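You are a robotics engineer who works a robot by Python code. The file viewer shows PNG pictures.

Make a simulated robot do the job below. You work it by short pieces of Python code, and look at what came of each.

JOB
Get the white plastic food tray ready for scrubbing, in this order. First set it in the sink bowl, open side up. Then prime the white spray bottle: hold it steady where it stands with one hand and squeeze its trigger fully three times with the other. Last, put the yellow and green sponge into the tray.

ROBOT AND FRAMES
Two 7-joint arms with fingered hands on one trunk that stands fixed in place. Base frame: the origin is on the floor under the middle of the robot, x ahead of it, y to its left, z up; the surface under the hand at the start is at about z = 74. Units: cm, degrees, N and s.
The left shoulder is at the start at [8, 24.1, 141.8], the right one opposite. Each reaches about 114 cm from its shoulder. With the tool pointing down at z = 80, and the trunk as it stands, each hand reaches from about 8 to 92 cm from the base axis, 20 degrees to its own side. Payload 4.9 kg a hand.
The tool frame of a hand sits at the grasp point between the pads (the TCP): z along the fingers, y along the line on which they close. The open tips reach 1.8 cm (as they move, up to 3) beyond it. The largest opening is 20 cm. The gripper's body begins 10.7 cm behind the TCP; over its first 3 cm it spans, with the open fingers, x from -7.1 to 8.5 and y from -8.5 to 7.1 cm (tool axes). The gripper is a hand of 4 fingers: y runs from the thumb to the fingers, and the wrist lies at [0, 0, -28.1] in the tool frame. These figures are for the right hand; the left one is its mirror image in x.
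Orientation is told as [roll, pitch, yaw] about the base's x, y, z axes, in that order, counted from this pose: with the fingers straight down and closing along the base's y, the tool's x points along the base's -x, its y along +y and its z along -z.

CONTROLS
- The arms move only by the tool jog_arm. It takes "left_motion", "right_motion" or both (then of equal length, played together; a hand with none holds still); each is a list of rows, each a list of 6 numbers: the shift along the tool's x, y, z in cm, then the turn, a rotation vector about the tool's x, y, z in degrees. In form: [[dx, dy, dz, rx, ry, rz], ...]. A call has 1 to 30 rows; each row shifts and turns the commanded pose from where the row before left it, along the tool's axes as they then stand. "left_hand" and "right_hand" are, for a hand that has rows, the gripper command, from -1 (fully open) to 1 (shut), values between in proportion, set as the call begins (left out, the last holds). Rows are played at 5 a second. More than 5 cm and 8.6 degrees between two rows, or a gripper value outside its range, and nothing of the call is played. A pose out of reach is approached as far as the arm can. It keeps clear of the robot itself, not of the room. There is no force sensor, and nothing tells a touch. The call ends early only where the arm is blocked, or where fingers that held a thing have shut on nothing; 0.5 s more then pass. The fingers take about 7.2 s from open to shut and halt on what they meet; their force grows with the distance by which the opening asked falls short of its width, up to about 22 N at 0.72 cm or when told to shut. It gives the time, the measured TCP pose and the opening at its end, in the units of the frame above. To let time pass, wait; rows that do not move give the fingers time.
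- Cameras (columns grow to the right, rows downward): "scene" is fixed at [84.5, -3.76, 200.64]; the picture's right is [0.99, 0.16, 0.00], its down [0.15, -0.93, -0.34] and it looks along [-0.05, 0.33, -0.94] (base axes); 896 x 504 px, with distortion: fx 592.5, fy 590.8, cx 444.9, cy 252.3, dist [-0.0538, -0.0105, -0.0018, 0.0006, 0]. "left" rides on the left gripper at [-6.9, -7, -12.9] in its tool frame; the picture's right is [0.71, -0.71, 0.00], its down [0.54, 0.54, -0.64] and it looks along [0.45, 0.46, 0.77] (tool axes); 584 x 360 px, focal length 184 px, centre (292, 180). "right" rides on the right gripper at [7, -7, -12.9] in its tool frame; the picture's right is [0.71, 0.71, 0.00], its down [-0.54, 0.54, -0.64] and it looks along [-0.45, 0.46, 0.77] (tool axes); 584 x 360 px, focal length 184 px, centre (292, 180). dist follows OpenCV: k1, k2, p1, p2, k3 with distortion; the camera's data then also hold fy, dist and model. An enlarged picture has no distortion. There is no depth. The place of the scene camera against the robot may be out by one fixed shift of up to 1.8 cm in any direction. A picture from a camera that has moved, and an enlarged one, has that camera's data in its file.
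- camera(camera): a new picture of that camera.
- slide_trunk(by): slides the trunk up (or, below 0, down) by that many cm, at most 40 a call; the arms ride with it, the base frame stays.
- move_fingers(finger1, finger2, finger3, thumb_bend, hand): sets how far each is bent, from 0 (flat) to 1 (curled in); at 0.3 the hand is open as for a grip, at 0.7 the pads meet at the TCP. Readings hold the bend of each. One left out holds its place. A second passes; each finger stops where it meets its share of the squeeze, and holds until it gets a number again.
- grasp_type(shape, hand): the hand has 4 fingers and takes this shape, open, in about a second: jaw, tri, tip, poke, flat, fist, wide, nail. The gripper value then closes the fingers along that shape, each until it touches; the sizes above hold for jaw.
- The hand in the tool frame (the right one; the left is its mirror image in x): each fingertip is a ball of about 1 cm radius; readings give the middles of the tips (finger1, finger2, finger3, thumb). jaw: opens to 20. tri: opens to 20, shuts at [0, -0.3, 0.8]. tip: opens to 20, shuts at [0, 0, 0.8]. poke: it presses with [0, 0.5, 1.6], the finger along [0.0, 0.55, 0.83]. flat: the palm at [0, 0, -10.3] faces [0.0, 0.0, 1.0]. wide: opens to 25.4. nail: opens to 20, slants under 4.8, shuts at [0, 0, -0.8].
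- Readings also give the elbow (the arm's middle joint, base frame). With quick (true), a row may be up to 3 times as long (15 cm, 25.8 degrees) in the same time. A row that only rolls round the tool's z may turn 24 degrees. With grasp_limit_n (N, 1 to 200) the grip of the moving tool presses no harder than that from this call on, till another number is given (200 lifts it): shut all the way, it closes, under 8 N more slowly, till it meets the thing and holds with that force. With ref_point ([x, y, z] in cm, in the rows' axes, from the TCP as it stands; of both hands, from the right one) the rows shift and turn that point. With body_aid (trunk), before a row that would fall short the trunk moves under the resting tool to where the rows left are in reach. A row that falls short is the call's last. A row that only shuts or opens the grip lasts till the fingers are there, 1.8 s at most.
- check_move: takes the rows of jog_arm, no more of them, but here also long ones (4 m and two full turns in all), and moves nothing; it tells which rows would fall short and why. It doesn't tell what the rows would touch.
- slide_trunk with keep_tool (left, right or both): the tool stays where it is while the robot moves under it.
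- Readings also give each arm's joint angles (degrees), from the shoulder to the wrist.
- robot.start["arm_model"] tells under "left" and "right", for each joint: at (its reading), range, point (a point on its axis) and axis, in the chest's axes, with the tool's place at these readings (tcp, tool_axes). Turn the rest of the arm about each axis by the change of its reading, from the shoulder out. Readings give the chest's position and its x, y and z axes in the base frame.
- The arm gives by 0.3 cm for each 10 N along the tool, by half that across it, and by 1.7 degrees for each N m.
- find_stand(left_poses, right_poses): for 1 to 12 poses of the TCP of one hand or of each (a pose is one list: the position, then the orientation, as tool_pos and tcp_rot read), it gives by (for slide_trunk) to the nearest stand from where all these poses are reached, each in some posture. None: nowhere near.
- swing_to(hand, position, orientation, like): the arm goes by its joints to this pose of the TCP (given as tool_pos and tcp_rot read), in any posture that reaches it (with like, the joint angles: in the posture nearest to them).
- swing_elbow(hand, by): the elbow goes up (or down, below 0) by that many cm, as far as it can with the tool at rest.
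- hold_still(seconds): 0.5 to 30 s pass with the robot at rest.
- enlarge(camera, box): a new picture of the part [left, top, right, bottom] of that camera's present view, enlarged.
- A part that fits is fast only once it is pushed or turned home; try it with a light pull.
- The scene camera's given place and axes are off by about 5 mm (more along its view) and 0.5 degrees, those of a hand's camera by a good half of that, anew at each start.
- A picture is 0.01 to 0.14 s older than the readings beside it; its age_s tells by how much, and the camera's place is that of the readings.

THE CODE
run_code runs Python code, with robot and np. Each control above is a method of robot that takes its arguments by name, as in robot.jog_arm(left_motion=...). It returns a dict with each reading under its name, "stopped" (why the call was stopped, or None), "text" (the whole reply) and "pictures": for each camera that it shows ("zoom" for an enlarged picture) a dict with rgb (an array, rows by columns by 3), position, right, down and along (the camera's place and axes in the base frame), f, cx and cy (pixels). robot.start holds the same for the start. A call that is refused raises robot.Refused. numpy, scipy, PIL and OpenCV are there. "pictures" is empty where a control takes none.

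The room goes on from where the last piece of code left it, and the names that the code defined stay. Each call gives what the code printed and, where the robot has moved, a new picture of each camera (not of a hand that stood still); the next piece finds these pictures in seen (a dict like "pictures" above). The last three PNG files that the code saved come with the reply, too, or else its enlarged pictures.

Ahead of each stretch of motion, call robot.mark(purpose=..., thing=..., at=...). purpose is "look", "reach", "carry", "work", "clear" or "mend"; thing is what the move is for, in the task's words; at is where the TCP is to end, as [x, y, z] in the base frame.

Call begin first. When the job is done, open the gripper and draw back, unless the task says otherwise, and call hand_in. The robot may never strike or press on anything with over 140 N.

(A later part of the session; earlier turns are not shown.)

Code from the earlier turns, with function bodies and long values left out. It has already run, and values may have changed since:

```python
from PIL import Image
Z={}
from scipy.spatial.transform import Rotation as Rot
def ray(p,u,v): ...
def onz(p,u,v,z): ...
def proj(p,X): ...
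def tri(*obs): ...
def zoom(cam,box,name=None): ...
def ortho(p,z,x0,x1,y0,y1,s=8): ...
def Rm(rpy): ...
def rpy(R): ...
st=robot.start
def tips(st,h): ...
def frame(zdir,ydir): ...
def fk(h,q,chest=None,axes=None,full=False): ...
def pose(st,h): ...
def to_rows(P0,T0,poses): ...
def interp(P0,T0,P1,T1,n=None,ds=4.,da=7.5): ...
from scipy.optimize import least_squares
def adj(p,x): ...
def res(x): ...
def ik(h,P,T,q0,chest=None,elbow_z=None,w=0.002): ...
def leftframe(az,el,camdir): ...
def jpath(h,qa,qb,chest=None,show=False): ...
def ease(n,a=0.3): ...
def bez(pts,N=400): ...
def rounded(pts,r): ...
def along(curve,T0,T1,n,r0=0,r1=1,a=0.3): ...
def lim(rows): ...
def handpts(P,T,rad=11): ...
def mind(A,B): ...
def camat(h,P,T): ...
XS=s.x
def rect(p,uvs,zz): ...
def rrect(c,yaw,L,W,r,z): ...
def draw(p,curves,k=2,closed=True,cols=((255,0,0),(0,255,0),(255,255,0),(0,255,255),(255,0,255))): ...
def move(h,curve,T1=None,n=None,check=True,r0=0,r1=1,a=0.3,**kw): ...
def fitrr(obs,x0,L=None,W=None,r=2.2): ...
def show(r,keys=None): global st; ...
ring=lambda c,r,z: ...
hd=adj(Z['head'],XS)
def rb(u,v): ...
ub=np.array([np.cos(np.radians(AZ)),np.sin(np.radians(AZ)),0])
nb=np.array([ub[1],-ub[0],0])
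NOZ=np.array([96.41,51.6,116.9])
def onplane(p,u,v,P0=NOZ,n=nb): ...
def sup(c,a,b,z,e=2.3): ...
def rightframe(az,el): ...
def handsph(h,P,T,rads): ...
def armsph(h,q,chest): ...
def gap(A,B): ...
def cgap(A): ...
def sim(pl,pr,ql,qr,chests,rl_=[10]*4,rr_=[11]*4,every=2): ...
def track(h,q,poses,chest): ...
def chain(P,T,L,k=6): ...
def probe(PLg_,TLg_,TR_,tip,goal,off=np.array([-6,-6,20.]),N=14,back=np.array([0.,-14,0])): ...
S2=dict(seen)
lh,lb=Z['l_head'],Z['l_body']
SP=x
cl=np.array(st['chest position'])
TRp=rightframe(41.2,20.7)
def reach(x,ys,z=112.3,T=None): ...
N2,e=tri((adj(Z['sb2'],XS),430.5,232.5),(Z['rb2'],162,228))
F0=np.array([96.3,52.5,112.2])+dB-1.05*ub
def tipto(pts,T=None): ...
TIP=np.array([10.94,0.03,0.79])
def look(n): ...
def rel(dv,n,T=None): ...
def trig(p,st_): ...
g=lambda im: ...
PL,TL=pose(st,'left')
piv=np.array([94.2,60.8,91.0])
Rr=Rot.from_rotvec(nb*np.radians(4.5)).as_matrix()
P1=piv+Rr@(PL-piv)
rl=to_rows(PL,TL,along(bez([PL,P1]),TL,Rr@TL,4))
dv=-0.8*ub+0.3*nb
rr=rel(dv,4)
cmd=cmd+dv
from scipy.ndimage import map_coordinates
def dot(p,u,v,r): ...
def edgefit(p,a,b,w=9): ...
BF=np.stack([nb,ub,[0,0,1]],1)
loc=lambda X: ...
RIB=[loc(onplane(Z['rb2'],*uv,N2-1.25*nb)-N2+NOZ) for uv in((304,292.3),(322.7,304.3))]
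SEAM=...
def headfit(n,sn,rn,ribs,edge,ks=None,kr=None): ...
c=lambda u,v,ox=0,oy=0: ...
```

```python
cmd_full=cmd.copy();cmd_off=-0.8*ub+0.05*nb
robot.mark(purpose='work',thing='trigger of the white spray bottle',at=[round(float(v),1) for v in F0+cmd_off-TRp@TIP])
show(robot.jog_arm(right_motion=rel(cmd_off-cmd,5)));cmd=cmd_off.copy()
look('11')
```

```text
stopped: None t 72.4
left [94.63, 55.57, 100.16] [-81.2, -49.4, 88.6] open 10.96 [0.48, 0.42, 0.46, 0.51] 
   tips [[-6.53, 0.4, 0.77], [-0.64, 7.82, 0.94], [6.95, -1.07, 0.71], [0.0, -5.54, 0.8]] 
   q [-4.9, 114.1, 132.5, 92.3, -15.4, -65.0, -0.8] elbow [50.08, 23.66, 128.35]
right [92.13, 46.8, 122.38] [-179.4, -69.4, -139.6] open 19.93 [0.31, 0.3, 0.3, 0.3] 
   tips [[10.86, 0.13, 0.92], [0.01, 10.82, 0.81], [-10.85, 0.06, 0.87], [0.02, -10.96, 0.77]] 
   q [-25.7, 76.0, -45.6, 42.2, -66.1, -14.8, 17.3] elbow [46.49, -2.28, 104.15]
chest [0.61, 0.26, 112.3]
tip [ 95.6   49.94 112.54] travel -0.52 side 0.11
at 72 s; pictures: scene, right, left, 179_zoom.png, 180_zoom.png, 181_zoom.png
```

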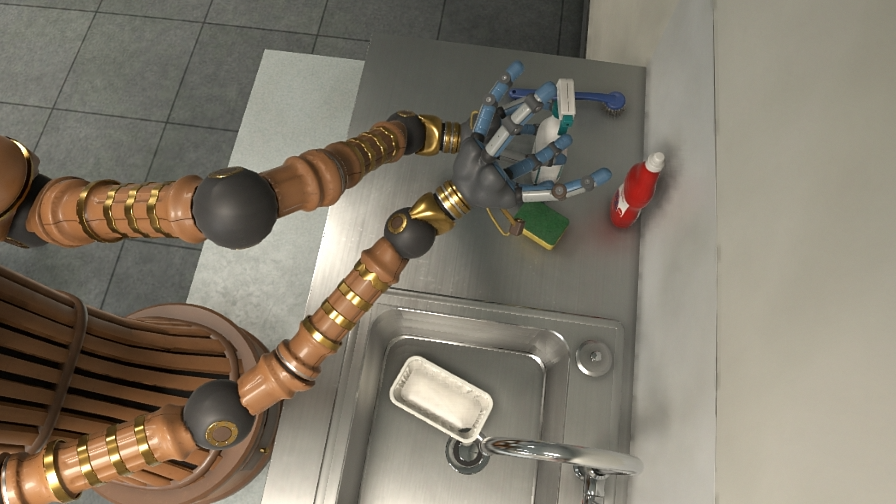

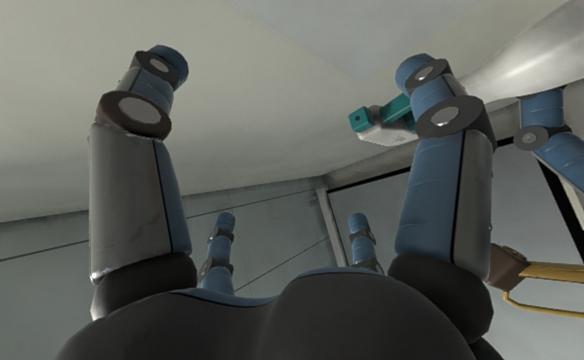

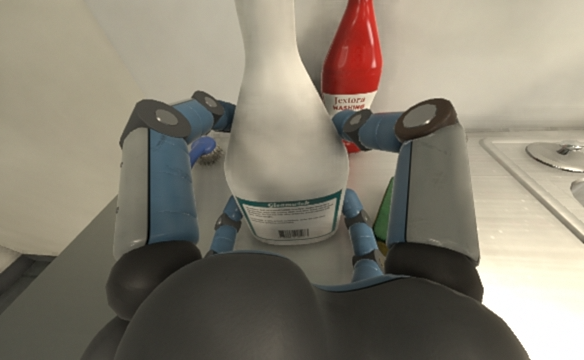

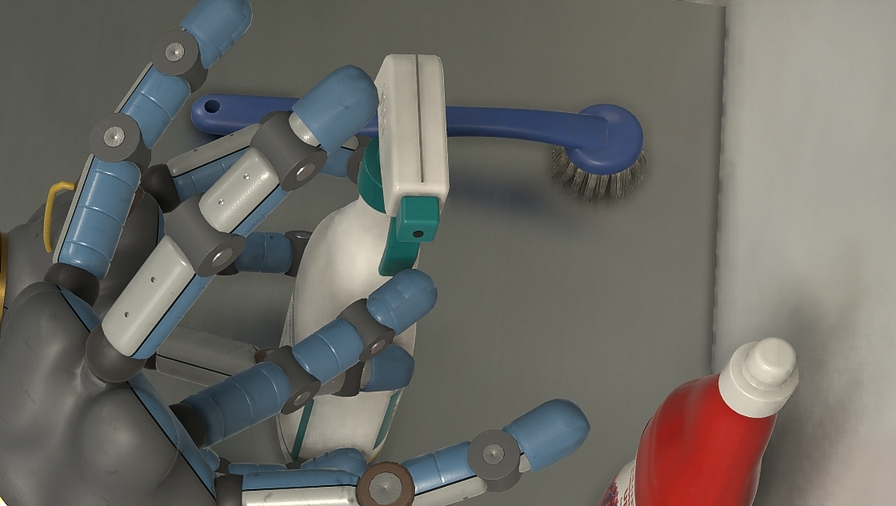

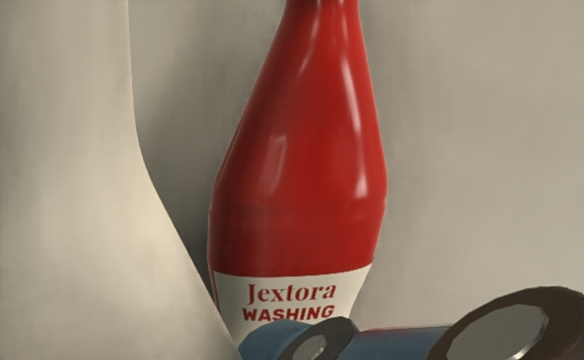

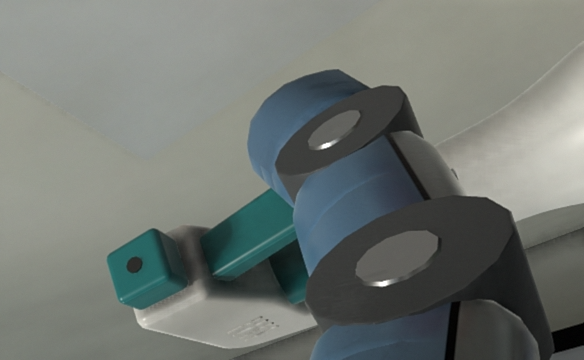

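```python
headfit('11',(418,234),(134.5,265),[(264,316),(278,326)],[(202,238),(273,188)])
cmd_full=3.7*ub-0.85*nb+np.array([0,0,0.15])
def relpath(pts,n):
    global cmd
    c_=rounded([cmd]+pts,0.4) if len(pts)>1 else bez([cmd]+pts)
    rows=to_rows(cmd,TRp,along(c_,TRp,TRp,n));cmd=np.array(pts[-1]);return rows
robot.mark(purpose='work',thing='trigger of the white spray bottle',at=[round(float(v),1) for v in F0+cmd_full-TRp@TIP])
show(robot.jog_arm(right_motion=relpath([-0.1*ub-0.55*nb+[0,0,-0.2],cmd_full],7)))
def look(n):
    t=tips(st,'right')[0];print('tip',t,'travel',((t-F0)@ub).round(2),'side',((t-F0)@nb).round(2))
    zoom('scene',[535,65,615,195],'sb'+n);zoom('right',[320,60,440,160],'rb'+n)
    Image.fromarray(Z['sb'+n]['rgb']).save('o.png');Image.fromarray(g(draw(Z['rb'+n],[],2))).save('o2.png')
look('12')
```

```text
11 [ 94.79  50.47 116.86  -0.04  -1.23  -0.34] res 1.7 angle -12.5 y at -3.5 1.31
stopped: None t 74.3
left [94.53, 56.13, 100.45] [-81.2, -48.6, 88.8] open 10.95 [0.48, 0.42, 0.46, 0.51] 
   tips [[-6.36, 0.72, 0.84], [-0.29, 7.94, 0.9], [6.85, -1.3, 0.75], [0.0, -5.47, 0.63]] 
   q [-4.4, 114.3, 132.6, 92.0, -15.7, -64.6, 0.1] elbow [49.76, 23.86, 128.01]
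right [91.45, 50.91, 122.34] [-176.4, -70.4, -143.3] open 19.98 [0.3, 0.3, 0.3, 0.3] 
   tips [[11.02, -0.44, 0.74], [0.01, 10.82, 0.81], [-10.85, 0.06, 0.87], [0.02, -10.96, 0.77]] 
   q [-32.1, 80.5, -46.2, 30.4, -77.8, -15.2, 29.3] elbow [44.4, 2.2, 107.98]
chest [0.57, 0.23, 112.3]
tip [ 95.23  53.24 112.22] travel 2.8 side 0.13
at 74 s; pictures: scene, right, left, o.png, o2.png
```

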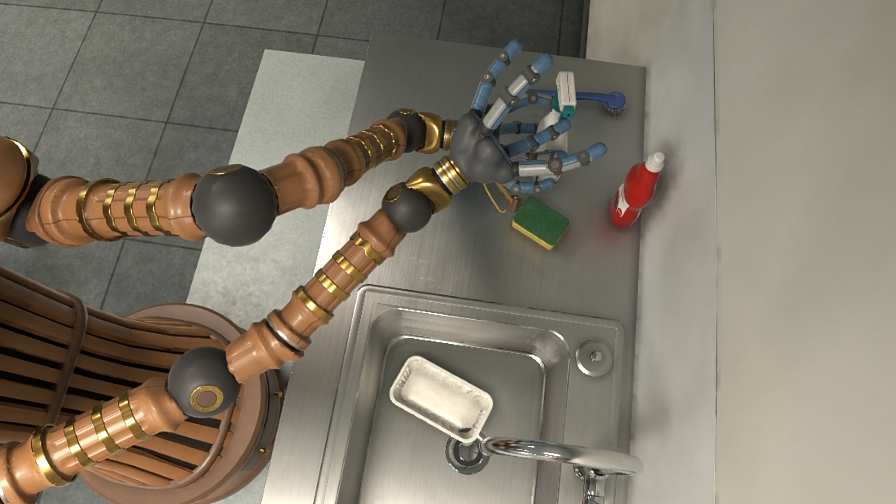

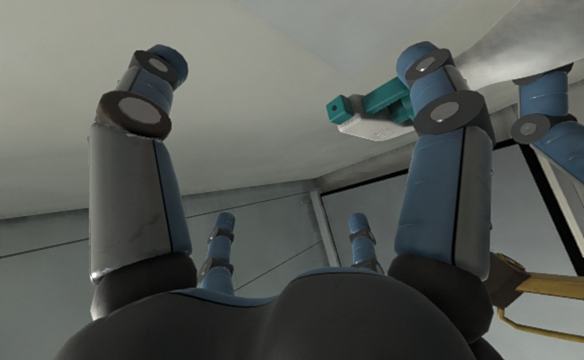

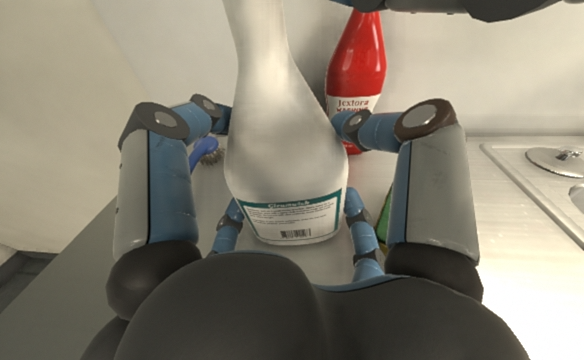

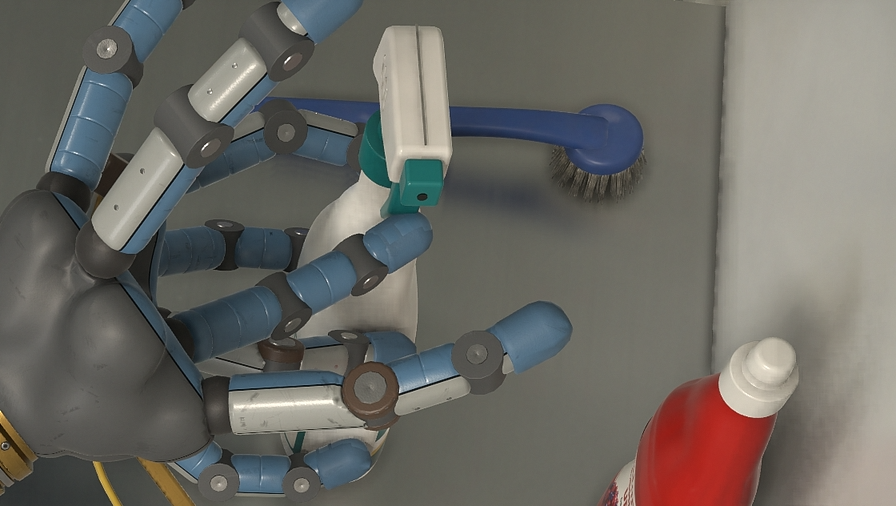

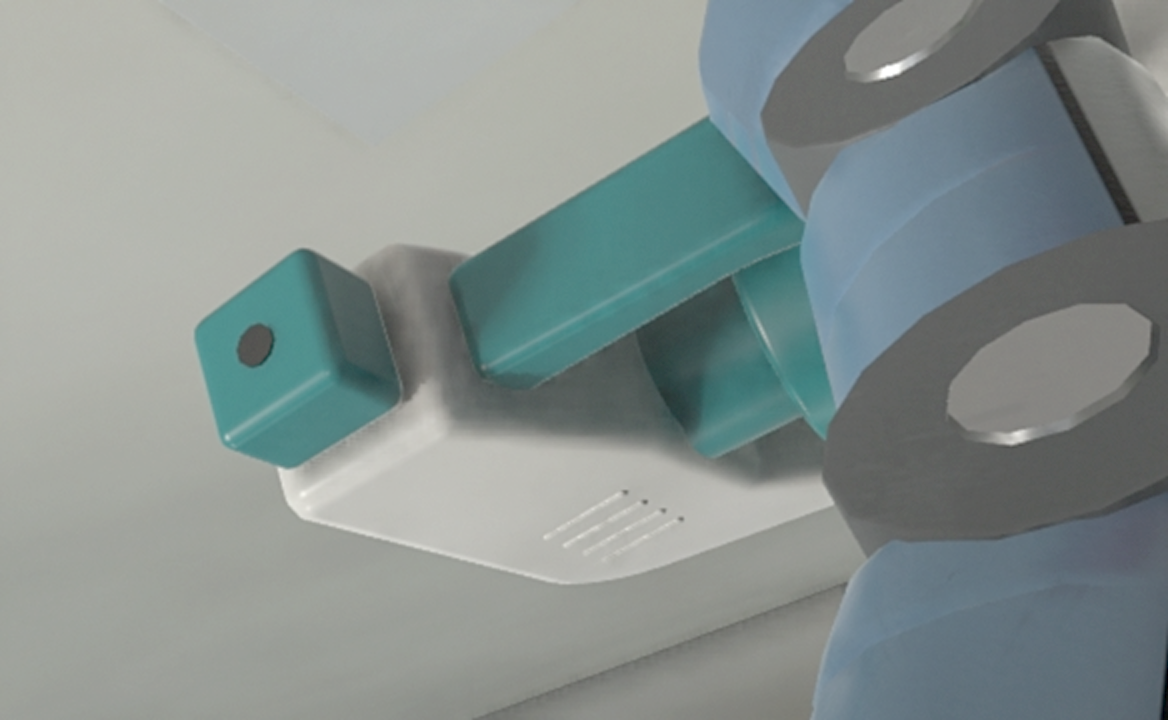

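```python
headfit('12',(422,196.5),(127.5,172.3),[(312.7,245.8),(340.5,259.5)],[(228,132.5),(354,59)])
```

```text
12 [ 94.81  51.96 117.33  -3.28  -1.18  -0.15] res 1.3 angle 6.6 y at -3.5 2.12
at 74 s; pictures: none, as the robot has not moved
```

```python
cmd_off=-0.9*ub-0.55*nb+np.array([0,0,-0.2])
show(robot.jog_arm(right_motion=relpath([cmd_off],5)),['right'])
look('13');Image.fromarray(np.vstack([Z['sb13']['rgb'][:,:584],g(Z['rb13']['rgb'])])).save('o3.png')
show(robot.jog_arm(right_motion=relpath([cmd_full+0.15*ub],7)))
look('14')
```

```text
stopped: None t 76.0
right [91.63, 46.59, 122.29] [-179.5, -69.2, -139.5] open 19.98 [0.3, 0.3, 0.3, 0.3] 
   tips [[10.79, 0.39, 0.68], [0.01, 10.82, 0.81], [-10.85, 0.06, 0.87], [0.02, -10.96, 0.77]] 
   q [-24.9, 74.7, -45.2, 45.0, -61.6, -15.4, 11.9] elbow [46.52, -2.82, 103.42]
chest [0.6, 0.23, 112.3]
tip [ 94.77  49.79 112.44] travel -0.57 side -0.74
stopped: None t 77.9
left [94.66, 56.09, 100.42] [-81.2, -48.3, 88.9] open 10.89 [0.49, 0.42, 0.46, 0.51] 
   tips [[-6.25, 0.74, 0.84], [-0.42, 7.83, 0.87], [6.91, -1.22, 0.69], [0.02, -5.45, 0.7]] 
   q [-4.4, 114.4, 132.7, 92.0, -15.9, -64.5, 0.4] elbow [49.83, 24.02, 128.15]
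right [91.29, 51.18, 122.5] [-176.1, -70.4, -143.6] open 19.94 [0.3, 0.3, 0.3, 0.3] 
   tips [[11.09, -0.44, 0.73], [0.01, 10.82, 0.81], [-10.85, 0.06, 0.87], [0.02, -10.96, 0.77]] 
   q [-32.7, 80.7, -44.9, 29.6, -79.4, -14.8, 29.7] elbow [43.95, 2.77, 108.0]
chest [0.56, 0.23, 112.3]
tip [ 95.09  53.5  112.31] travel 3.07 side 0.02
at 78 s; pictures: scene, o3.png, o.png, o2.png
```

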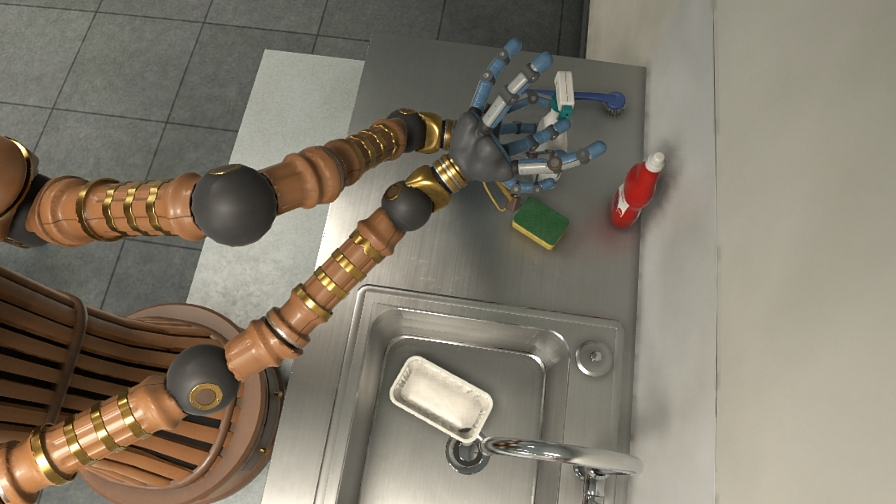

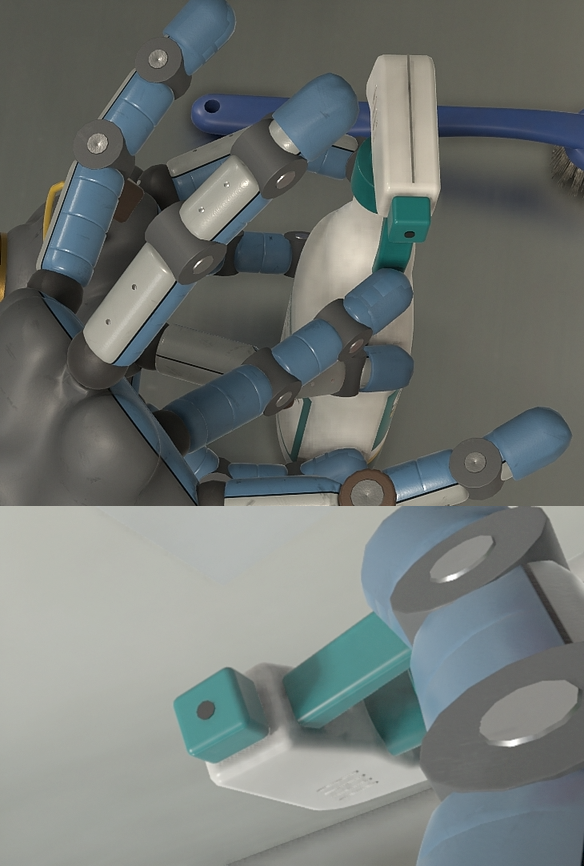

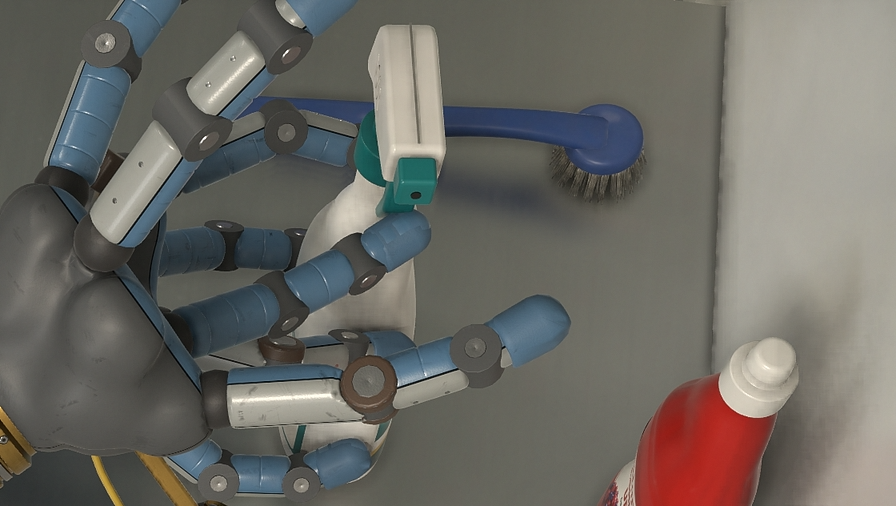

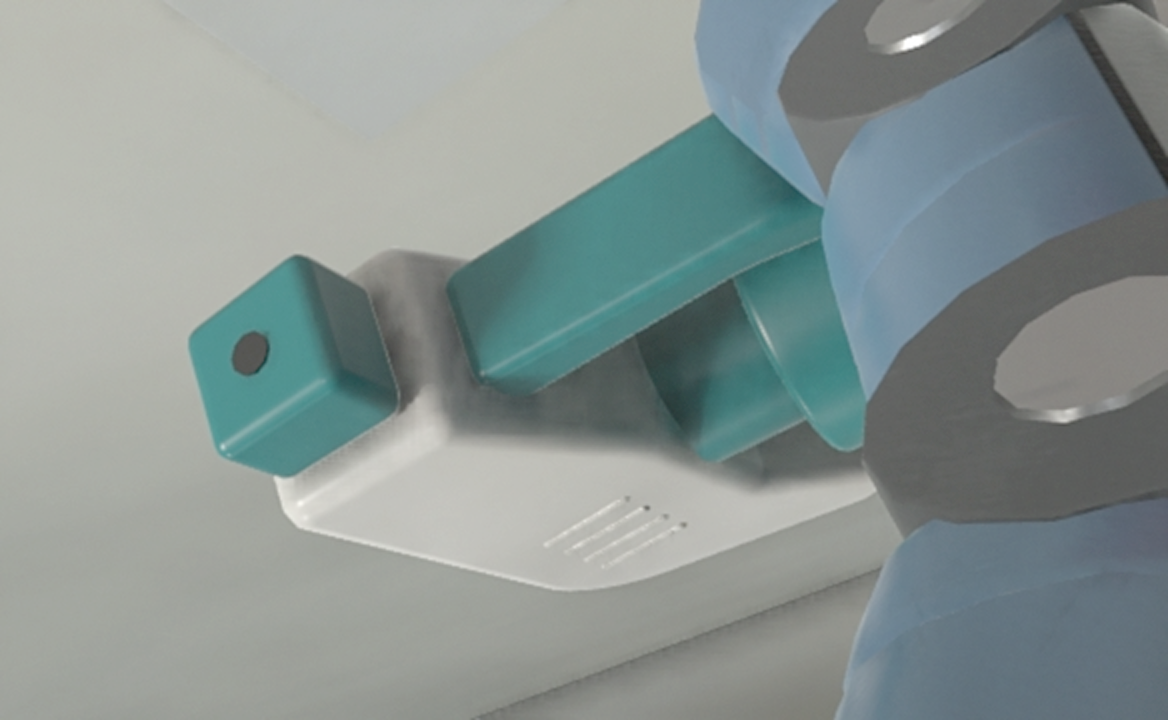

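```python
headfit('13',(409,234),(205,204),[(359,265),(377,279)],[(288,168),(370,108)])
headfit('14',(416,194.5),(125,176.5),[(313.5,249),(342,262.5)],[(227,134),(356,58)])
z=zoom('scene',[375,345,515,455],'s_tray3')
Image.fromarray(draw(adj(z,XS),[rrect([80.45,8.5],-20,19.6,10.75,2.2,77.2)],1)).save('o.png')
def botsph(c):
    o=[]
    for z_,a_,b_ in [(93,5.35,3),(95,5.35,3),(97,5.35,3),(99,5.35,3),(101,5.0,2.8),(103,4.3,2.5),(105,3.3,2.2),(107,2.5,1.9),(109,1.5,1.5),(111,1.4,1.4),(113,1.7,1.7)]:
        for s in(-1,-.5,0,.5,1): o.append(list(np.array([c[0],c[1],z_])+s*(a_-b_*.85)*ub)+[b_*(.85 if abs(s)==1 else 1)])
    for y_ in np.arange(-4.6,3,1.): o.append(list(np.array([c[0],c[1],116.7])+y_*ub)+[1.2 if y_<-3.5 else 1.8])
    for z_ in(111.5,112.5,113.5,114.5): o.append(list(np.array([c[0],c[1],z_])-4.1*ub)+[.8])
    return np.array(o)
BS=botsph([94.7,56.1])
rbp=tri((S2['left'],352,12),(adj(Z['bottle'],XS),745,352));print('red top',rbp)
RS=np.array([[rbp[0][0],rbp[0][1]+dy,z_,r_] for z_,r_ in((93,2.8),(97,2.8),(101,2.8),(105,2.6),(109,1.8),(112,1.3)) for dy in((-1.7,0,1.7) if r_>2 else (0,))])
def az(a): return np.array([np.cos(np.radians(a)),np.sin(np.radians(a)),0])
def tilt(T,a,deg): return Rot.from_rotvec(np.cross([0,0,1],az(a))*np.radians(deg)).as_matrix()@T
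TS=tilt(tilt(Rm([0,0,52]),232,6),142,3.5)
PS=np.array([94.82,43.23,93.1])+0.6*az(142)-0.8*TS[:,2]
print(PS,rpy(TS),np.linalg.norm(PS-28.07*TS[:,2]-[8,24.3,112.2]))
H=handsph('left',PS,TS,[7.5]*4);print('bottle',gap(H,BS),'red',gap(H,RS),'ctr',cgap(H))
PL,TL=np.array([94.63,55.57,100.16]),Rm([-81.2,-49.4,88.6]);PR,TR=F0+cmd_off-1.0*ub-TRp@TIP,TRp
PSp=PS+np.array([-1.2,-0.8,5.5])
pl=[(PL,TL)]*11+along(bez([PL,[80,54.5,100.5],[80,52,104],[84,42,107],PSp]),TL,TS,19,0.2,0.95)
TRe=Rm([0,-38,42])
pr=along(bez([PR,[88,30,122],[62,15,120],[66,-8,120],[76,-22,119]]),TR,TRe,26,0.05,0.75,a=0.25)+[(np.array([76,-22,119.]),TRe)]*4
print([gap(handsph('left',P,T,[10 if i<22 else 10]*4),BS) for i,(P,T) in enumerate(pl)][10:]);print([cgap(handsph('left',P,T,[10]*4)) for P,T in pl][10:])
print(lim(to_rows(PL,TL,pl)),lim(to_rows(PR,TR,pr)))
ql,qr=sim(pl,pr,st['left_joint angles'],[-24.9,74.7,-45.2,45.0,-61.6,-15.4,11.9],cl)
TK=Rm([0,0,68])
p2=interp(PSp,TS,PS,TS,2)+along(rounded([PS,PS+[-1,-1.5,6],[80.4,9.5,100],[80.4,8.5,77]],4),TS,TK,20,0.1,0.7)
ql,qr=sim(p2,[pr[-1]]*22,ql,qr,cl,rl_=[7.5,5.8,7.5,5.8])
```

```text
13 [ 94.42  50.39 116.88   0.4   -2.14  -0.1 ] res 1.4 angle -12.4 y at -3.5 1.32
14 [ 94.49  51.94 117.44  -3.35  -1.88  -0.06] res 0.4 angle 6.6 y at -3.5 2.14
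red top (array([110.78,  48.97, 113.33]), [0.02, 0.02])
[94.26 43.56 93.89] [-3.52 -5.99 52.37] 85.57060364120215
bottle 1.1 red 5.2 ctr 0.5
[0.6, 0.6, 0.7, 1.0, 1.8, 3.1, 4.6, 5.3, 5.7, 5.4, 4.4, 3.0, 1.8, 0.7, -0.1, 0.1, 0.6, 1.0, 1.3, 1.4]
[0.6, 0.6, 0.7, 0.7, 0.8, 1.0, 1.3, 2.0, 3.0, 4.3, 5.5, 6.4, 7.0, 7.2, 7.2, 6.9, 6.7, 6.2, 5.8, 5.7]
(np.float64(2.19), np.float64(7.56)) (np.float64(3.75), np.float64(5.2))
1 L [ 95.  56. 100.] [ -4. 114. 132.  92. -16. -65.  -0.] [ 50.  24. 128.] R [ 91.  44. 122.] [-22.  74. -48.  50. -54. -16.   7.] [ 47.  -5. 102.] err 0.01 hh 2.7 aa 2.7 fau 46.1 24.2 ctr 8.1 6.1
3 L [ 95.  56. 100.] [ -4. 114. 132.  92. -16. -65.  -0.] [ 50.  24. 128.] R [ 90.  41. 122.] [-13.  74. -57.  62. -37. -22.  -2.] [ 49. -11. 102.] err 0.02 hh 4.1 aa 4.1 fau 46.1 22.3 ctr 8.1 4.9
5 L [ 95.  56. 100.] [ -4. 114. 132.  92. -16. -65.  -0.] [ 50.  24. 128.] R [ 87.  35. 122.] [  0.  80. -71.  80.  -7. -35. -14.] [ 52. -21. 106.] err 0.01 hh 9.4 aa 8.4 fau 46.1 20.7 ctr 8.1 8.9
7 L [ 95.  56. 100.] [ -4. 114. 132.  92. -16. -65.  -0.] [ 50.  24. 128.] R [ 82.  29. 121.] [ 11.  88. -76.  95.  14. -45. -20.] [ 53. -29. 112.] err 0.01 hh 17.1 aa 6.8 fau 46.1 16.5 ctr 8.1 14.6
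9 L [ 95.  56. 100.] [ -4. 114. 132.  92. -16. -65.  -0.] [ 50.  24. 128.] R [ 78.  23. 121.] [ 19.  95. -76. 105.  33. -51. -25.] [ 51. -35. 118.] err 0.0 hh 23.0 aa 7.0 fau 46.1 13.0 ctr 8.1 20.3
11 L [ 94.  56. 100.] [ -5. 114. 132.  92. -16. -65.  -1.] [ 50.  24. 128.] R [ 74.  17. 121.] [ 27. 101. -73. 112.  52. -55. -31.] [ 48. -41. 122.] err 0.0 hh 28.5 aa 7.1 fau 46.1 9.2 ctr 8.1 25.2
13 L [ 93.  55. 100.] [ -5. 115. 132.  95. -16. -67.  -1.] [ 50.  23. 128.] R [ 71.  10. 120.] [ 35. 105. -69. 114.  70. -60. -40.] [ 45. -46. 125.] err 0.0 hh 34.3 aa 8.1 fau 45.9 7.4 ctr 8.1 32.5
15 L [ 89.  55. 100.] [ -6. 117. 131. 101. -16. -71.  -2.] [ 49.  23. 130.] R [ 69.   3. 120.] [ 41. 106. -65. 113.  86. -67. -51.] [ 43. -49. 126.] err 0.0 hh 39.7 aa 12.1 fau 45.3 9.6 ctr 8.4 37.1
17 L [ 85.  54. 101.] [-11. 124. 126. 108. -31. -62.   4.] [ 46.  20. 135.] R [ 69.  -5. 120.] [ 45. 106. -62. 108.  97. -76. -61.] [ 41. -52. 127.] err 0.01 hh 43.3 aa 19.3 fau 44.4 11.7 ctr 15.0 38.9
19 L [ 83.  51. 103.] [-22. 124. 111. 109. -52. -56.  28.] [ 44.  13. 136.] R [ 71. -12. 120.] [ 51. 103. -60. 107.  99. -78. -69.] [ 38. -56. 124.] err 0.01 hh 45.9 aa 22.0 fau 41.8 11.1 ctr 23.3 37.6
21 L [ 84.  47. 104.] [-27. 123. 105. 100. -79. -54.  56.] [ 44.  10. 135.] R [ 74. -18. 119.] [ 54. 100. -60. 103. 100. -79. -78.] [ 36. -57. 122.] err 0.01 hh 47.5 aa 25.8 fau 38.0 12.7 ctr 29.8 36.5
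23 L [ 87.  44. 103.] [-24. 116. 101.  82. -98. -65.  82.] [ 47.  11. 131.] R [ 75. -21. 119.] [ 55.  99. -60.  99. 100. -80. -82.] [ 36. -58. 122.] err 0.01 hh 48.5 aa 26.7 fau 35.2 14.2 ctr 33.3 35.9
25 L [ 91.  43. 101.] [ -14.  109.  101.   56. -107.  -80.  101.] [ 50.  18. 126.] R [ 76. -22. 119.] [ 55.  99. -60.  98. 100. -80. -84.] [ 36. -58. 121.] err 0.01 hh 50.1 aa 29.7 fau 33.6 14.7 ctr 28.9 35.8
27 L [ 93.  43. 100.] [  -5.  105.  102.   36. -108.  -88.  112.] [ 51.  24. 123.] R [ 76. -22. 119.] [ 55.  99. -60.  98. 100. -80. -84.] [ 36. -58. 121.] err 0.01 hh 51.1 aa 34.4 fau 33.6 14.7 ctr 25.1 35.8
29 L [93. 43. 99.] [  -3.  104.  103.   33. -107.  -89.  114.] [ 52.  25. 122.] R [ 76. -22. 119.] [ 55.  99. -60.  98. 100. -80. -84.] [ 36. -58. 121.] err 0.0 hh 51.4 aa 35.2 fau 33.7 14.7 ctr 24.6 35.8
1 L [94. 44. 94.] [  -1.  100.  104.   29. -106.  -86.  115.] [ 52.  27. 119.] R [ 76. -22. 119.] [ 55.  99. -60.  98. 100. -80. -84.] [ 36. -58. 121.] err 0.0 hh 53.8 aa 36.5 fau 34.8 14.7 ctr 21.6 35.8
3 L [94. 43. 95.] [  -2.  101.  103.   30. -106.  -86.  115.] [ 52.  27. 120.] R [ 76. -22. 119.] [ 55.  99. -60.  98. 100. -80. -84.] [ 36. -58. 121.] err 0.0 hh 53.1 aa 36.1 fau 34.4 14.7 ctr 22.3 35.8
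5 L [93. 41. 99.] [  -6.  104.  102.   36. -108.  -88.  113.] [ 52.  24. 123.] R [ 76. -22. 119.] [ 55.  99. -60.  98. 100. -80. -84.] [ 36. -58. 121.] err 0.01 hh 49.9 aa 33.6 fau 32.2 14.7 ctr 24.7 35.8
7 L [ 90.  34. 100.] [ -18.  107.  101.   50. -109.  -88.  114.] [ 50.  15. 125.] R [ 76. -22. 119.] [ 55.  99. -60.  98. 100. -80. -84.] [ 36. -58. 121.] err 0.01 hh 42.5 aa 27.1 fau 25.0 14.7 ctr 27.5 35.8
9 L [ 87.  26. 100.] [ -28.  108.   99.   60. -110.  -88.  118.] [ 47.   7. 126.] R [ 76. -22. 119.] [ 55.  99. -60.  98. 100. -80. -84.] [ 36. -58. 121.] err 0.0 hh 34.3 aa 23.0 fau 17.3 14.7 ctr 28.9 35.8
11 L [ 84.  18. 100.] [ -37.  109.   98.   67. -111.  -88.  125.] [ 44.   2. 126.] R [ 76. -22. 119.] [ 55.  99. -60.  98. 100. -80. -84.] [ 36. -58. 121.] err 0.0 hh 26.2 aa 19.0 fau 10.2 14.7 ctr 30.7 35.8
13 L [81. 10. 99.] [ -45.  109.   97.   71. -110.  -89.  132.] [ 41.  -3. 126.] R [ 76. -22. 119.] [ 55.  99. -60.  98. 100. -80. -84.] [ 36. -58. 121.] err 0.0 hh 18.5 aa 14.8 fau 4.3 14.7 ctr 30.7 35.8
15 L [80.  9. 91.] [ -46.  104.  101.   73. -107.  -84.  133.] [ 41.  -5. 122.] R [ 76. -22. 119.] [ 55.  99. -60.  98. 100. -80. -84.] [ 36. -58. 121.] err 0.0 hh 20.7 aa 11.9 fau 5.9 14.7 ctr 23.9 35.8
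17 L [80.  9. 83.] [ -46.   99.  104.   74. -103.  -79.  132.] [ 42.  -5. 118.] R [ 76. -22. 119.] [ 55.  99. -60.  98. 100. -80. -84.] [ 36. -58. 121.] err 0.0 hh 22.9 aa 11.7 fau 8.0 14.7 ctr 16.1 35.8
19 L [80.  9. 78.] [ -46.   96.  106.   74. -101.  -76.  132.] [ 42.  -5. 116.] R [ 76. -22. 119.] [ 55.  99. -60.  98. 100. -80. -84.] [ 36. -58. 121.] err 0.0 hh 25.1 aa 12.5 fau 10.2 14.7 ctr 11.5 35.8
21 L [80.  8. 77.] [ -46.   95.  107.   73. -100.  -75.  132.] [ 42.  -5. 115.] R [ 76. -22. 119.] [ 55.  99. -60.  98. 100. -80. -84.] [ 36. -58. 121.] err 0.0 hh 25.8 aa 12.9 fau 11.0 14.7 ctr 10.2 35.8
at 78 s; pictures: o.png
```

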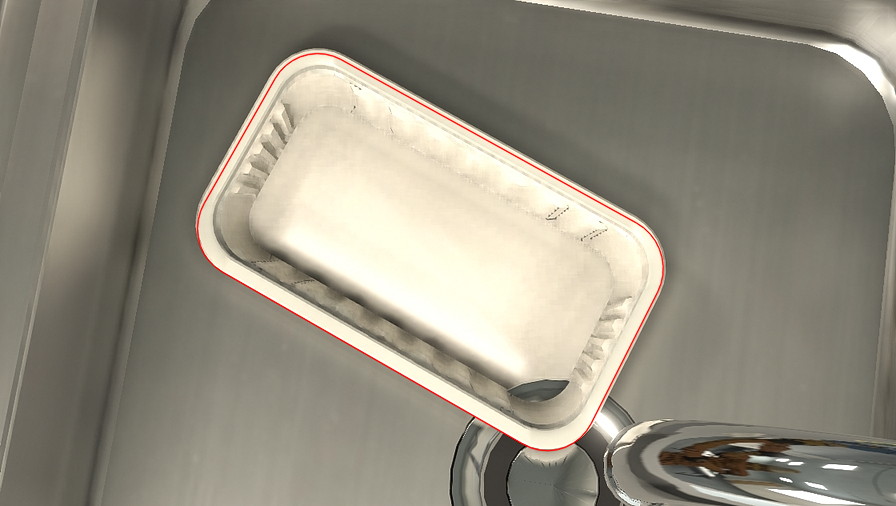

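```python
robot.mark(purpose='clear',thing='white spray bottle',at=[76,-22,119])
show(robot.jog_arm(right_motion=relpath([cmd_off-1.5*ub],5)))
look('15')
def sgap(A):
    q=np.abs((A[:,:3]-[94.82,43.23,92.7])@Rot.from_euler('z',-27.3,degrees=True).as_matrix())-[4.72-.6,3.18-.6,1.6-.6]
    return float((np.linalg.norm(np.maximum(q,0),axis=1)-.6-A[:,3]).min().round(1))
PL,TL=pose(st,'left');PR,TR=pose(st,'right');print(tips(st,'left'))
PSp=PS+np.array([-1.0,-1.0,5.0])
pl=[(PL,TL)]*7+along(bez([PL,PL+[-9,-.6,3.5],[76,54,104],[78,42,106],[88,39,103],PSp]),TL,TS,23,0.2,0.92)
pr=along(bez([PR,[88,30,122],[62,15,120],[66,-8,120],[76,-22,119]]),TR,TRe,28,0.05,0.75,a=0.25)+[(np.array([76,-22,119.]),TRe)]*2
HH=[handsph('left',P,T,[9.3]*4) for P,T in pl[6:]]
print([gap(H,BS) for H in HH]);print([cgap(H) for H in HH]);print([sgap(H) for H in HH])
rl,rr=to_rows(PL,TL,pl),to_rows(PR,TR,pr);print(lim(rl),lim(rr))
sim(pl,pr,st['left_joint angles'],st['right_joint angles'],cl,every=3)
print(robot.check_move(left_motion=rl,right_motion=rr)['text'])
a=pl[7::2]+[(PS,TS),(PS+[-1,-1.5,6],TS),(np.array([80.4,9.5,100]),TK),(np.array([80.4,8.5,77]),TK)];b=pr[7::2]+[pr[-1]]*4
print(robot.check_move(left_motion=to_rows(PL,TL,a),right_motion=to_rows(PR,TR,b))['text'])
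```

```text
stopped: None t 79.3
left [94.67, 55.57, 100.24] [-80.9, -49.3, 88.4] open 10.88 [0.49, 0.43, 0.46, 0.51] 
   tips [[-6.31, 0.39, 0.74], [-0.59, 7.87, 0.86], [6.9, -1.09, 0.78], [0.0, -5.44, 0.73]] 
   q [-4.9, 114.2, 132.5, 92.4, -15.6, -64.9, -0.7] elbow [50.19, 23.78, 128.12]
right [91.75, 44.95, 122.21] [-179.6, -69.2, -139.6] open 19.98 [0.3, 0.3, 0.3, 0.3] 
   tips [[11.03, 0.22, 0.94], [0.01, 10.82, 0.81], [-10.85, 0.06, 0.87], [0.02, -10.96, 0.77]] 
   q [-22.8, 73.4, -45.5, 48.8, -56.0, -15.6, 6.2] elbow [47.05, -4.45, 102.08]
chest [0.61, 0.21, 112.3]
tip [ 95.25  48.23 112.23] travel -2.18 side -0.44
[[ 95.46  60.04 104.7 ]
 [ 94.45  61.96  95.53]
 [ 95.47  50.32  95.63]
 [ 96.14  51.54 103.67]]
[0.1, 0.2, 0.2, 0.4, 0.8, 1.6, 3.0, 4.9, 5.6, 6.3, 6.8, 6.9, 6.6, 5.9, 5.0, 3.9, 2.7, 1.9, 1.4, 1.3, 1.4, 1.5, 1.5, 1.6]
[1.0, 1.1, 1.2, 1.4, 1.8, 2.3, 2.8, 3.5, 4.1, 4.8, 5.4, 6.0, 6.5, 6.9, 7.1, 7.2, 7.2, 7.1, 6.9, 6.5, 6.0, 5.6, 5.4, 5.3]
[-0.2, -0.2, -0.2, -0.1, 0.1, 0.5, 1.6, 3.5, 5.5, 7.3, 9.0, 10.4, 11.3, 11.8, 11.9, 11.0, 9.3, 7.9, 6.5, 5.4, 5.1, 4.9, 4.8, 4.7]
(np.float64(2.08), np.float64(6.48)) (np.float64(3.46), np.float64(4.83))
2 L [ 95.  56. 100.] [ -4. 114. 132.  92. -16. -64.  -0.] [ 50.  24. 128.] R [ 91.  43. 122.] [-19.  73. -49.  54. -49. -18.   2.] [ 48.  -7. 101.] err 0.01 hh 3.3 aa 3.3 fau 46.1 23.4 ctr 8.2 5.1
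5 L [ 95.  56. 100.] [ -4. 114. 132.  92. -16. -64.  -0.] [ 50.  24. 128.] R [ 87.  36. 122.] [ -2.  78. -68.  77. -12. -32. -15.] [ 52. -19. 104.] err 0.01 hh 8.3 aa 8.3 fau 46.1 21.4 ctr 8.2 7.1
8 L [ 94.  56. 100.] [ -5. 114. 132.  93. -16. -65.  -0.] [ 50.  24. 128.] R [ 81.  28. 121.] [ 12.  88. -75.  98.  18. -47. -24.] [ 52. -30. 112.] err 0.0 hh 18.1 aa 7.1 fau 46.0 16.0 ctr 8.4 14.5
11 L [ 91.  55. 102.] [ -6. 117. 131.  99. -17. -68.  -1.] [ 49.  23. 130.] R [ 76.  19. 121.] [ 23.  97. -73. 110.  44. -55. -30.] [ 50. -38. 119.] err 0.0 hh 24.2 aa 7.5 fau 45.5 10.7 ctr 9.5 21.6
14 L [ 85.  54. 103.] [-12. 124. 125. 109. -29. -65.   5.] [ 46.  19. 135.] R [ 71.  10. 120.] [ 34. 102. -67. 114.  68. -62. -41.] [ 46. -45. 123.] err 0.01 hh 28.8 aa 11.1 fau 44.2 7.4 ctr 15.6 26.6
17 L [ 81.  49. 104.] [-26. 124. 107. 111. -55. -57.  32.] [ 44.  11. 136.] R [ 69.  -0. 120.] [ 41. 104. -62. 112.  89. -73. -54.] [ 43. -50. 125.] err 0.01 hh 32.8 aa 12.3 fau 40.3 11.1 ctr 25.2 37.0
20 L [ 83.  44. 104.] [-31. 120. 101.  98. -87. -57.  66.] [ 43.   8. 134.] R [ 70. -10. 120.] [ 49. 102. -59. 107.  97. -80. -67.] [ 39. -54. 124.] err 0.01 hh 37.7 aa 17.0 fau 35.0 11.0 ctr 31.6 37.2
23 L [ 88.  41. 102.] [ -21.  111.  100.   68. -104.  -76.   95.] [ 49.  13. 128.] R [ 74. -19. 119.] [ 53.  98. -58. 102.  98. -81. -78.] [ 37. -57. 121.] err 0.01 hh 45.3 aa 23.3 fau 32.3 13.0 ctr 30.8 35.7
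26 L [ 92.  42. 100.] [  -6.  105.  102.   38. -107.  -88.  111.] [ 51.  23. 123.] R [ 76. -22. 119.] [ 54.  98. -58.  98.  99. -82. -83.] [ 37. -58. 120.] err 0.01 hh 50.3 aa 33.0 fau 33.0 14.6 ctr 25.1 35.2
29 L [93. 43. 99.] [  -3.  104.  102.   32. -107.  -88.  114.] [ 52.  25. 122.] R [ 76. -22. 119.] [ 54.  98. -58.  98.  99. -82. -83.] [ 37. -58. 120.] err 0.0 hh 51.3 aa 35.2 fau 33.5 14.7 ctr 24.3 35.2
every row is in reach
left fingertips at the last pose, as now bent (base frame): [[96.9, 47.7, 98.6], [87.7, 47.8, 97.3], [90.1, 36.4, 97.4], [97.7, 39.2, 98.4]]
right fingertips at the last pose, as now bent (base frame): [[69.9, -27.3, 111.3], [69.2, -13.6, 118.2], [82.9, -15.9, 124.9], [83.9, -29.8, 118.1]]
every row is in reach
left fingertips at the last pose, as now bent (base frame): [[82.7, 14.3, 76.1], [73.7, 11.8, 75.9], [79.1, 1.5, 76.2], [85.7, 6.3, 76.3]]
right fingertips at the last pose, as now bent (base frame): [[69.9, -27.3, 111.3], [69.1, -13.6, 118.2], [82.8, -15.9, 124.9], [83.8, -29.8, 118.2]]
at 79 s; pictures: scene, right, left, o.png, o2.png
```

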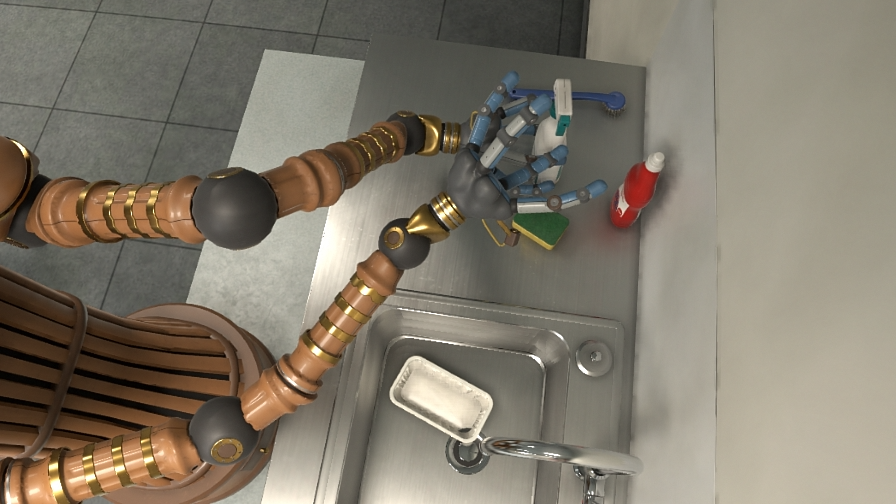

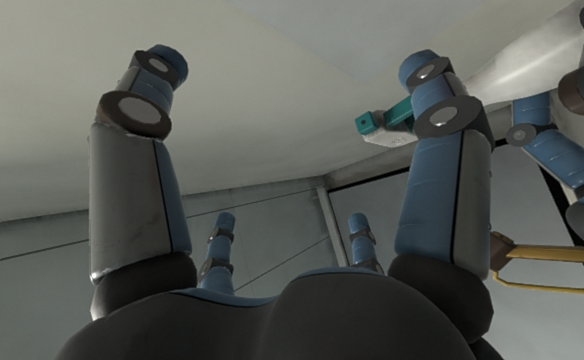

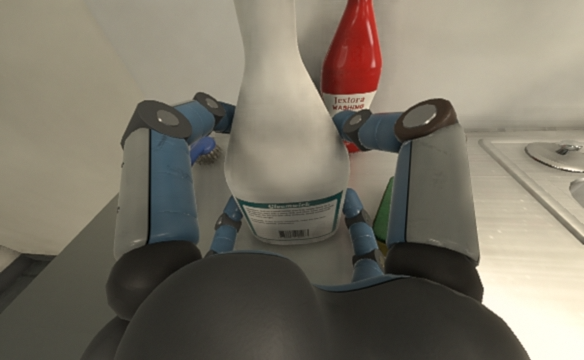

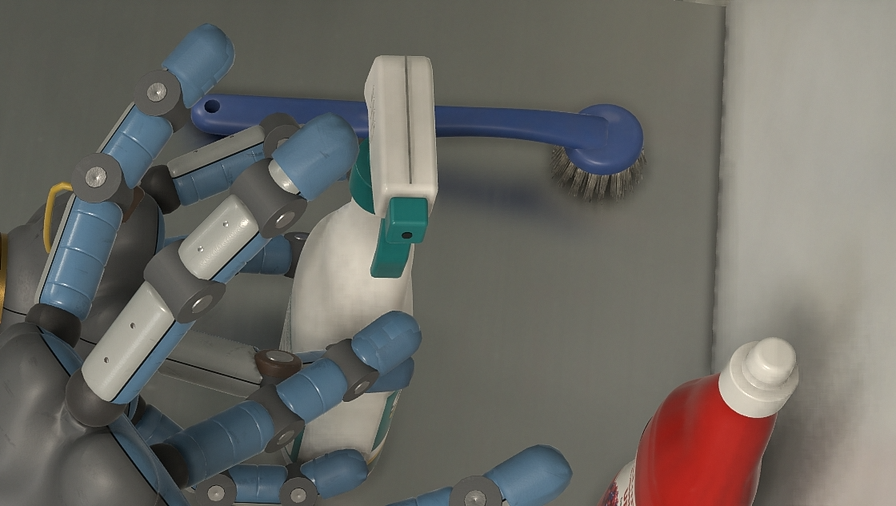

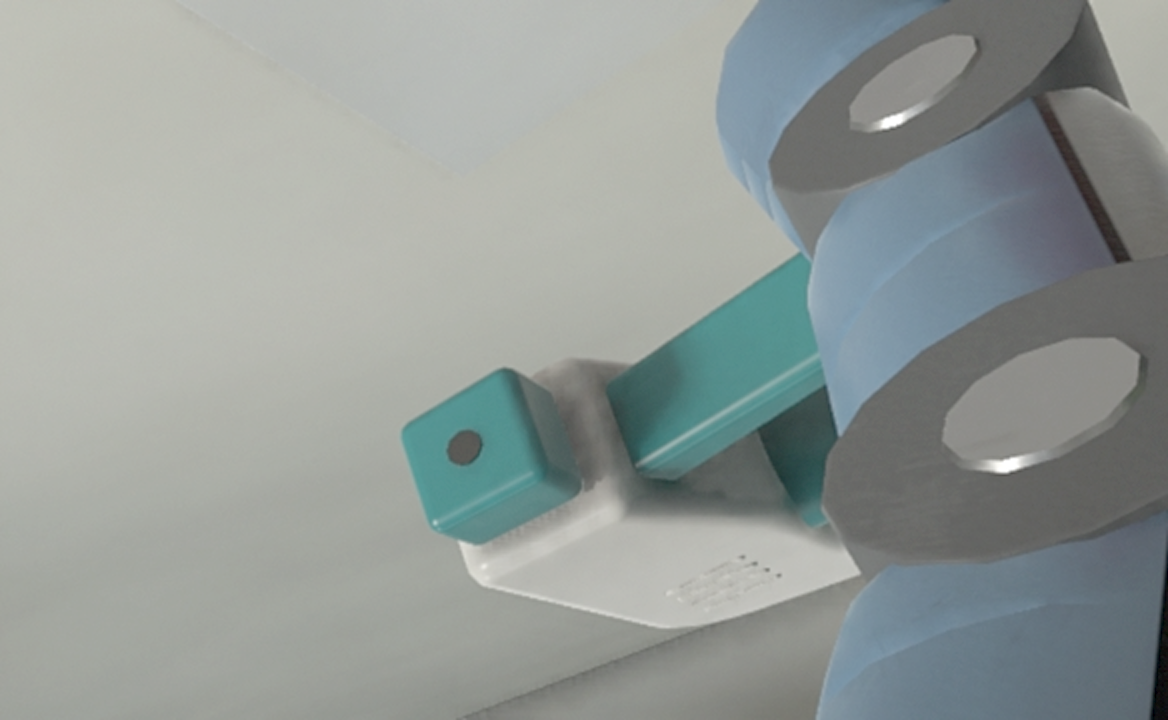

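```python
PSp=PS+np.array([-0.8,-1.8,5.0])
pl=[(PL,TL)]*7+along(bez([PL,PL+[-3,-.1,4.5],PL+[-16,-1.2,2.5],[76,54,104],[79,41,106],[88,38,103],PSp]),TL,TS,23,0.22,0.92)
HH=[handsph('left',P,T,[9.7]*4) for P,T in pl[6:]]
gb=[gap(H,BS) for H in HH];print(gb);print([cgap(H) for H in HH]);print([sgap(H) for H in HH])
rl=to_rows(PL,TL,pl);print(lim(rl))
c=robot.check_move(left_motion=rl,right_motion=rr)['text'];assert c.startswith('every') and min(gb)>0.2 and min(gb[8:])>1.5,c
robot.mark(purpose='reach',thing='yellow and green sponge',at=[94.3,43.6,93.9])
show(robot.jog_arm(left_motion=rl,right_motion=rr,left_hand=-0.74))
```

```text
[0.4, 0.4, 0.4, 0.6, 0.9, 1.8, 3.2, 5.0, 6.6, 7.3, 7.8, 7.7, 7.0, 6.0, 5.1, 4.1, 3.1, 2.4, 2.0, 2.0, 2.1, 2.2, 2.2, 2.2]
[0.9, 1.0, 1.3, 1.8, 2.4, 3.0, 3.4, 3.8, 4.2, 4.6, 5.1, 5.6, 6.1, 6.5, 6.9, 7.1, 7.1, 7.1, 6.9, 6.6, 5.9, 5.6, 5.3, 5.2]
[-0.3, -0.3, -0.3, -0.2, 0.0, 0.5, 1.7, 3.5, 5.8, 7.8, 9.6, 10.9, 11.7, 12.2, 12.3, 11.3, 9.6, 8.1, 6.7, 5.9, 5.7, 5.6, 5.5, 5.3]
(np.float64(2.21), np.float64(6.67))
stopped: None t 86.6
left [93.53, 41.72, 98.83] [-3.9, -5.8, 52.6] open 17.48 [0.35, 0.35, 0.35, 0.35] 
   tips [[-9.74, -0.03, 0.75], [-0.04, 9.65, 0.75], [9.67, -0.06, 0.72], [0.07, -9.68, 0.78]] 
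   q [-5.6, 101.2, 92.0, 35.2, -96.4, -90.8, 112.4] elbow [52.12, 23.94, 120.69]
right [76.27, -22.08, 118.7] [0.1, -38.0, 42.1] open 19.98 [0.3, 0.3, 0.3, 0.3] 
   tips [[10.97, 0.06, 0.89], [0.01, 10.82, 0.81], [-10.85, 0.06, 0.87], [0.02, -10.96, 0.77]] 
   q [54.8, 98.1, -59.4, 98.3, 99.4, -80.7, -83.7] elbow [36.1, -57.81, 120.49]
chest [0.61, -0.03, 112.3]
at 87 s; pictures: scene, right, left
```

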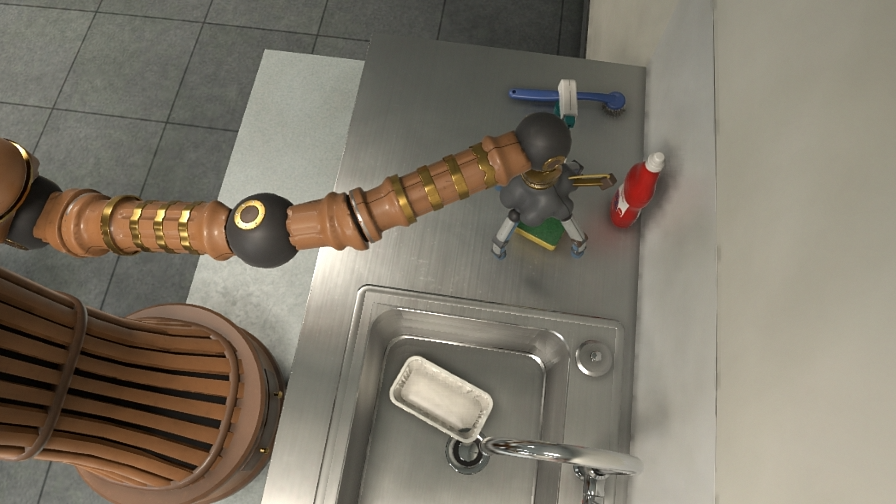

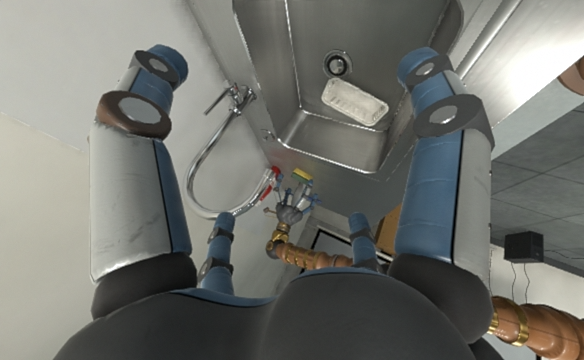

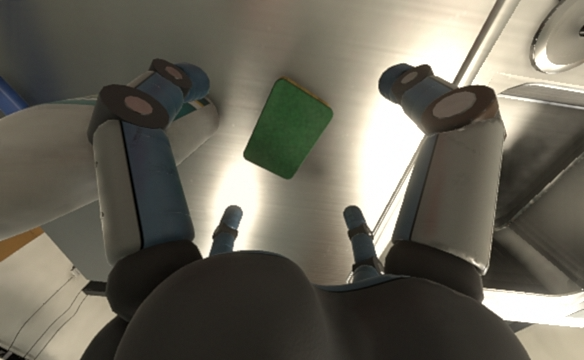

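```python
z=zoom('left',[180,55,380,195],'l_sp2');z2=zoom('right',[262,160,332,215],'r_sp2');z3=zoom('scene',[500,70,620,265],'s_sp2')
cs=[rrect(SP[:2],SP[2],9.45,6.35,.8,94.25),rrect(SP[:2],SP[2],9.45,6.35,.8,91.1),sup([94.7,56.1],5.3,2.9,92)]
Image.fromarray(np.vstack([draw(z,cs,2),draw(z2,cs,2)])).save('o.png')
Image.fromarray(draw(adj(z3,XS),cs+[np.array([N2+BF@s for s in SEAM])],2)[:,500:1300]).save('o2.png')
```

```text
at 87 s; pictures: o.png, o2.png
```

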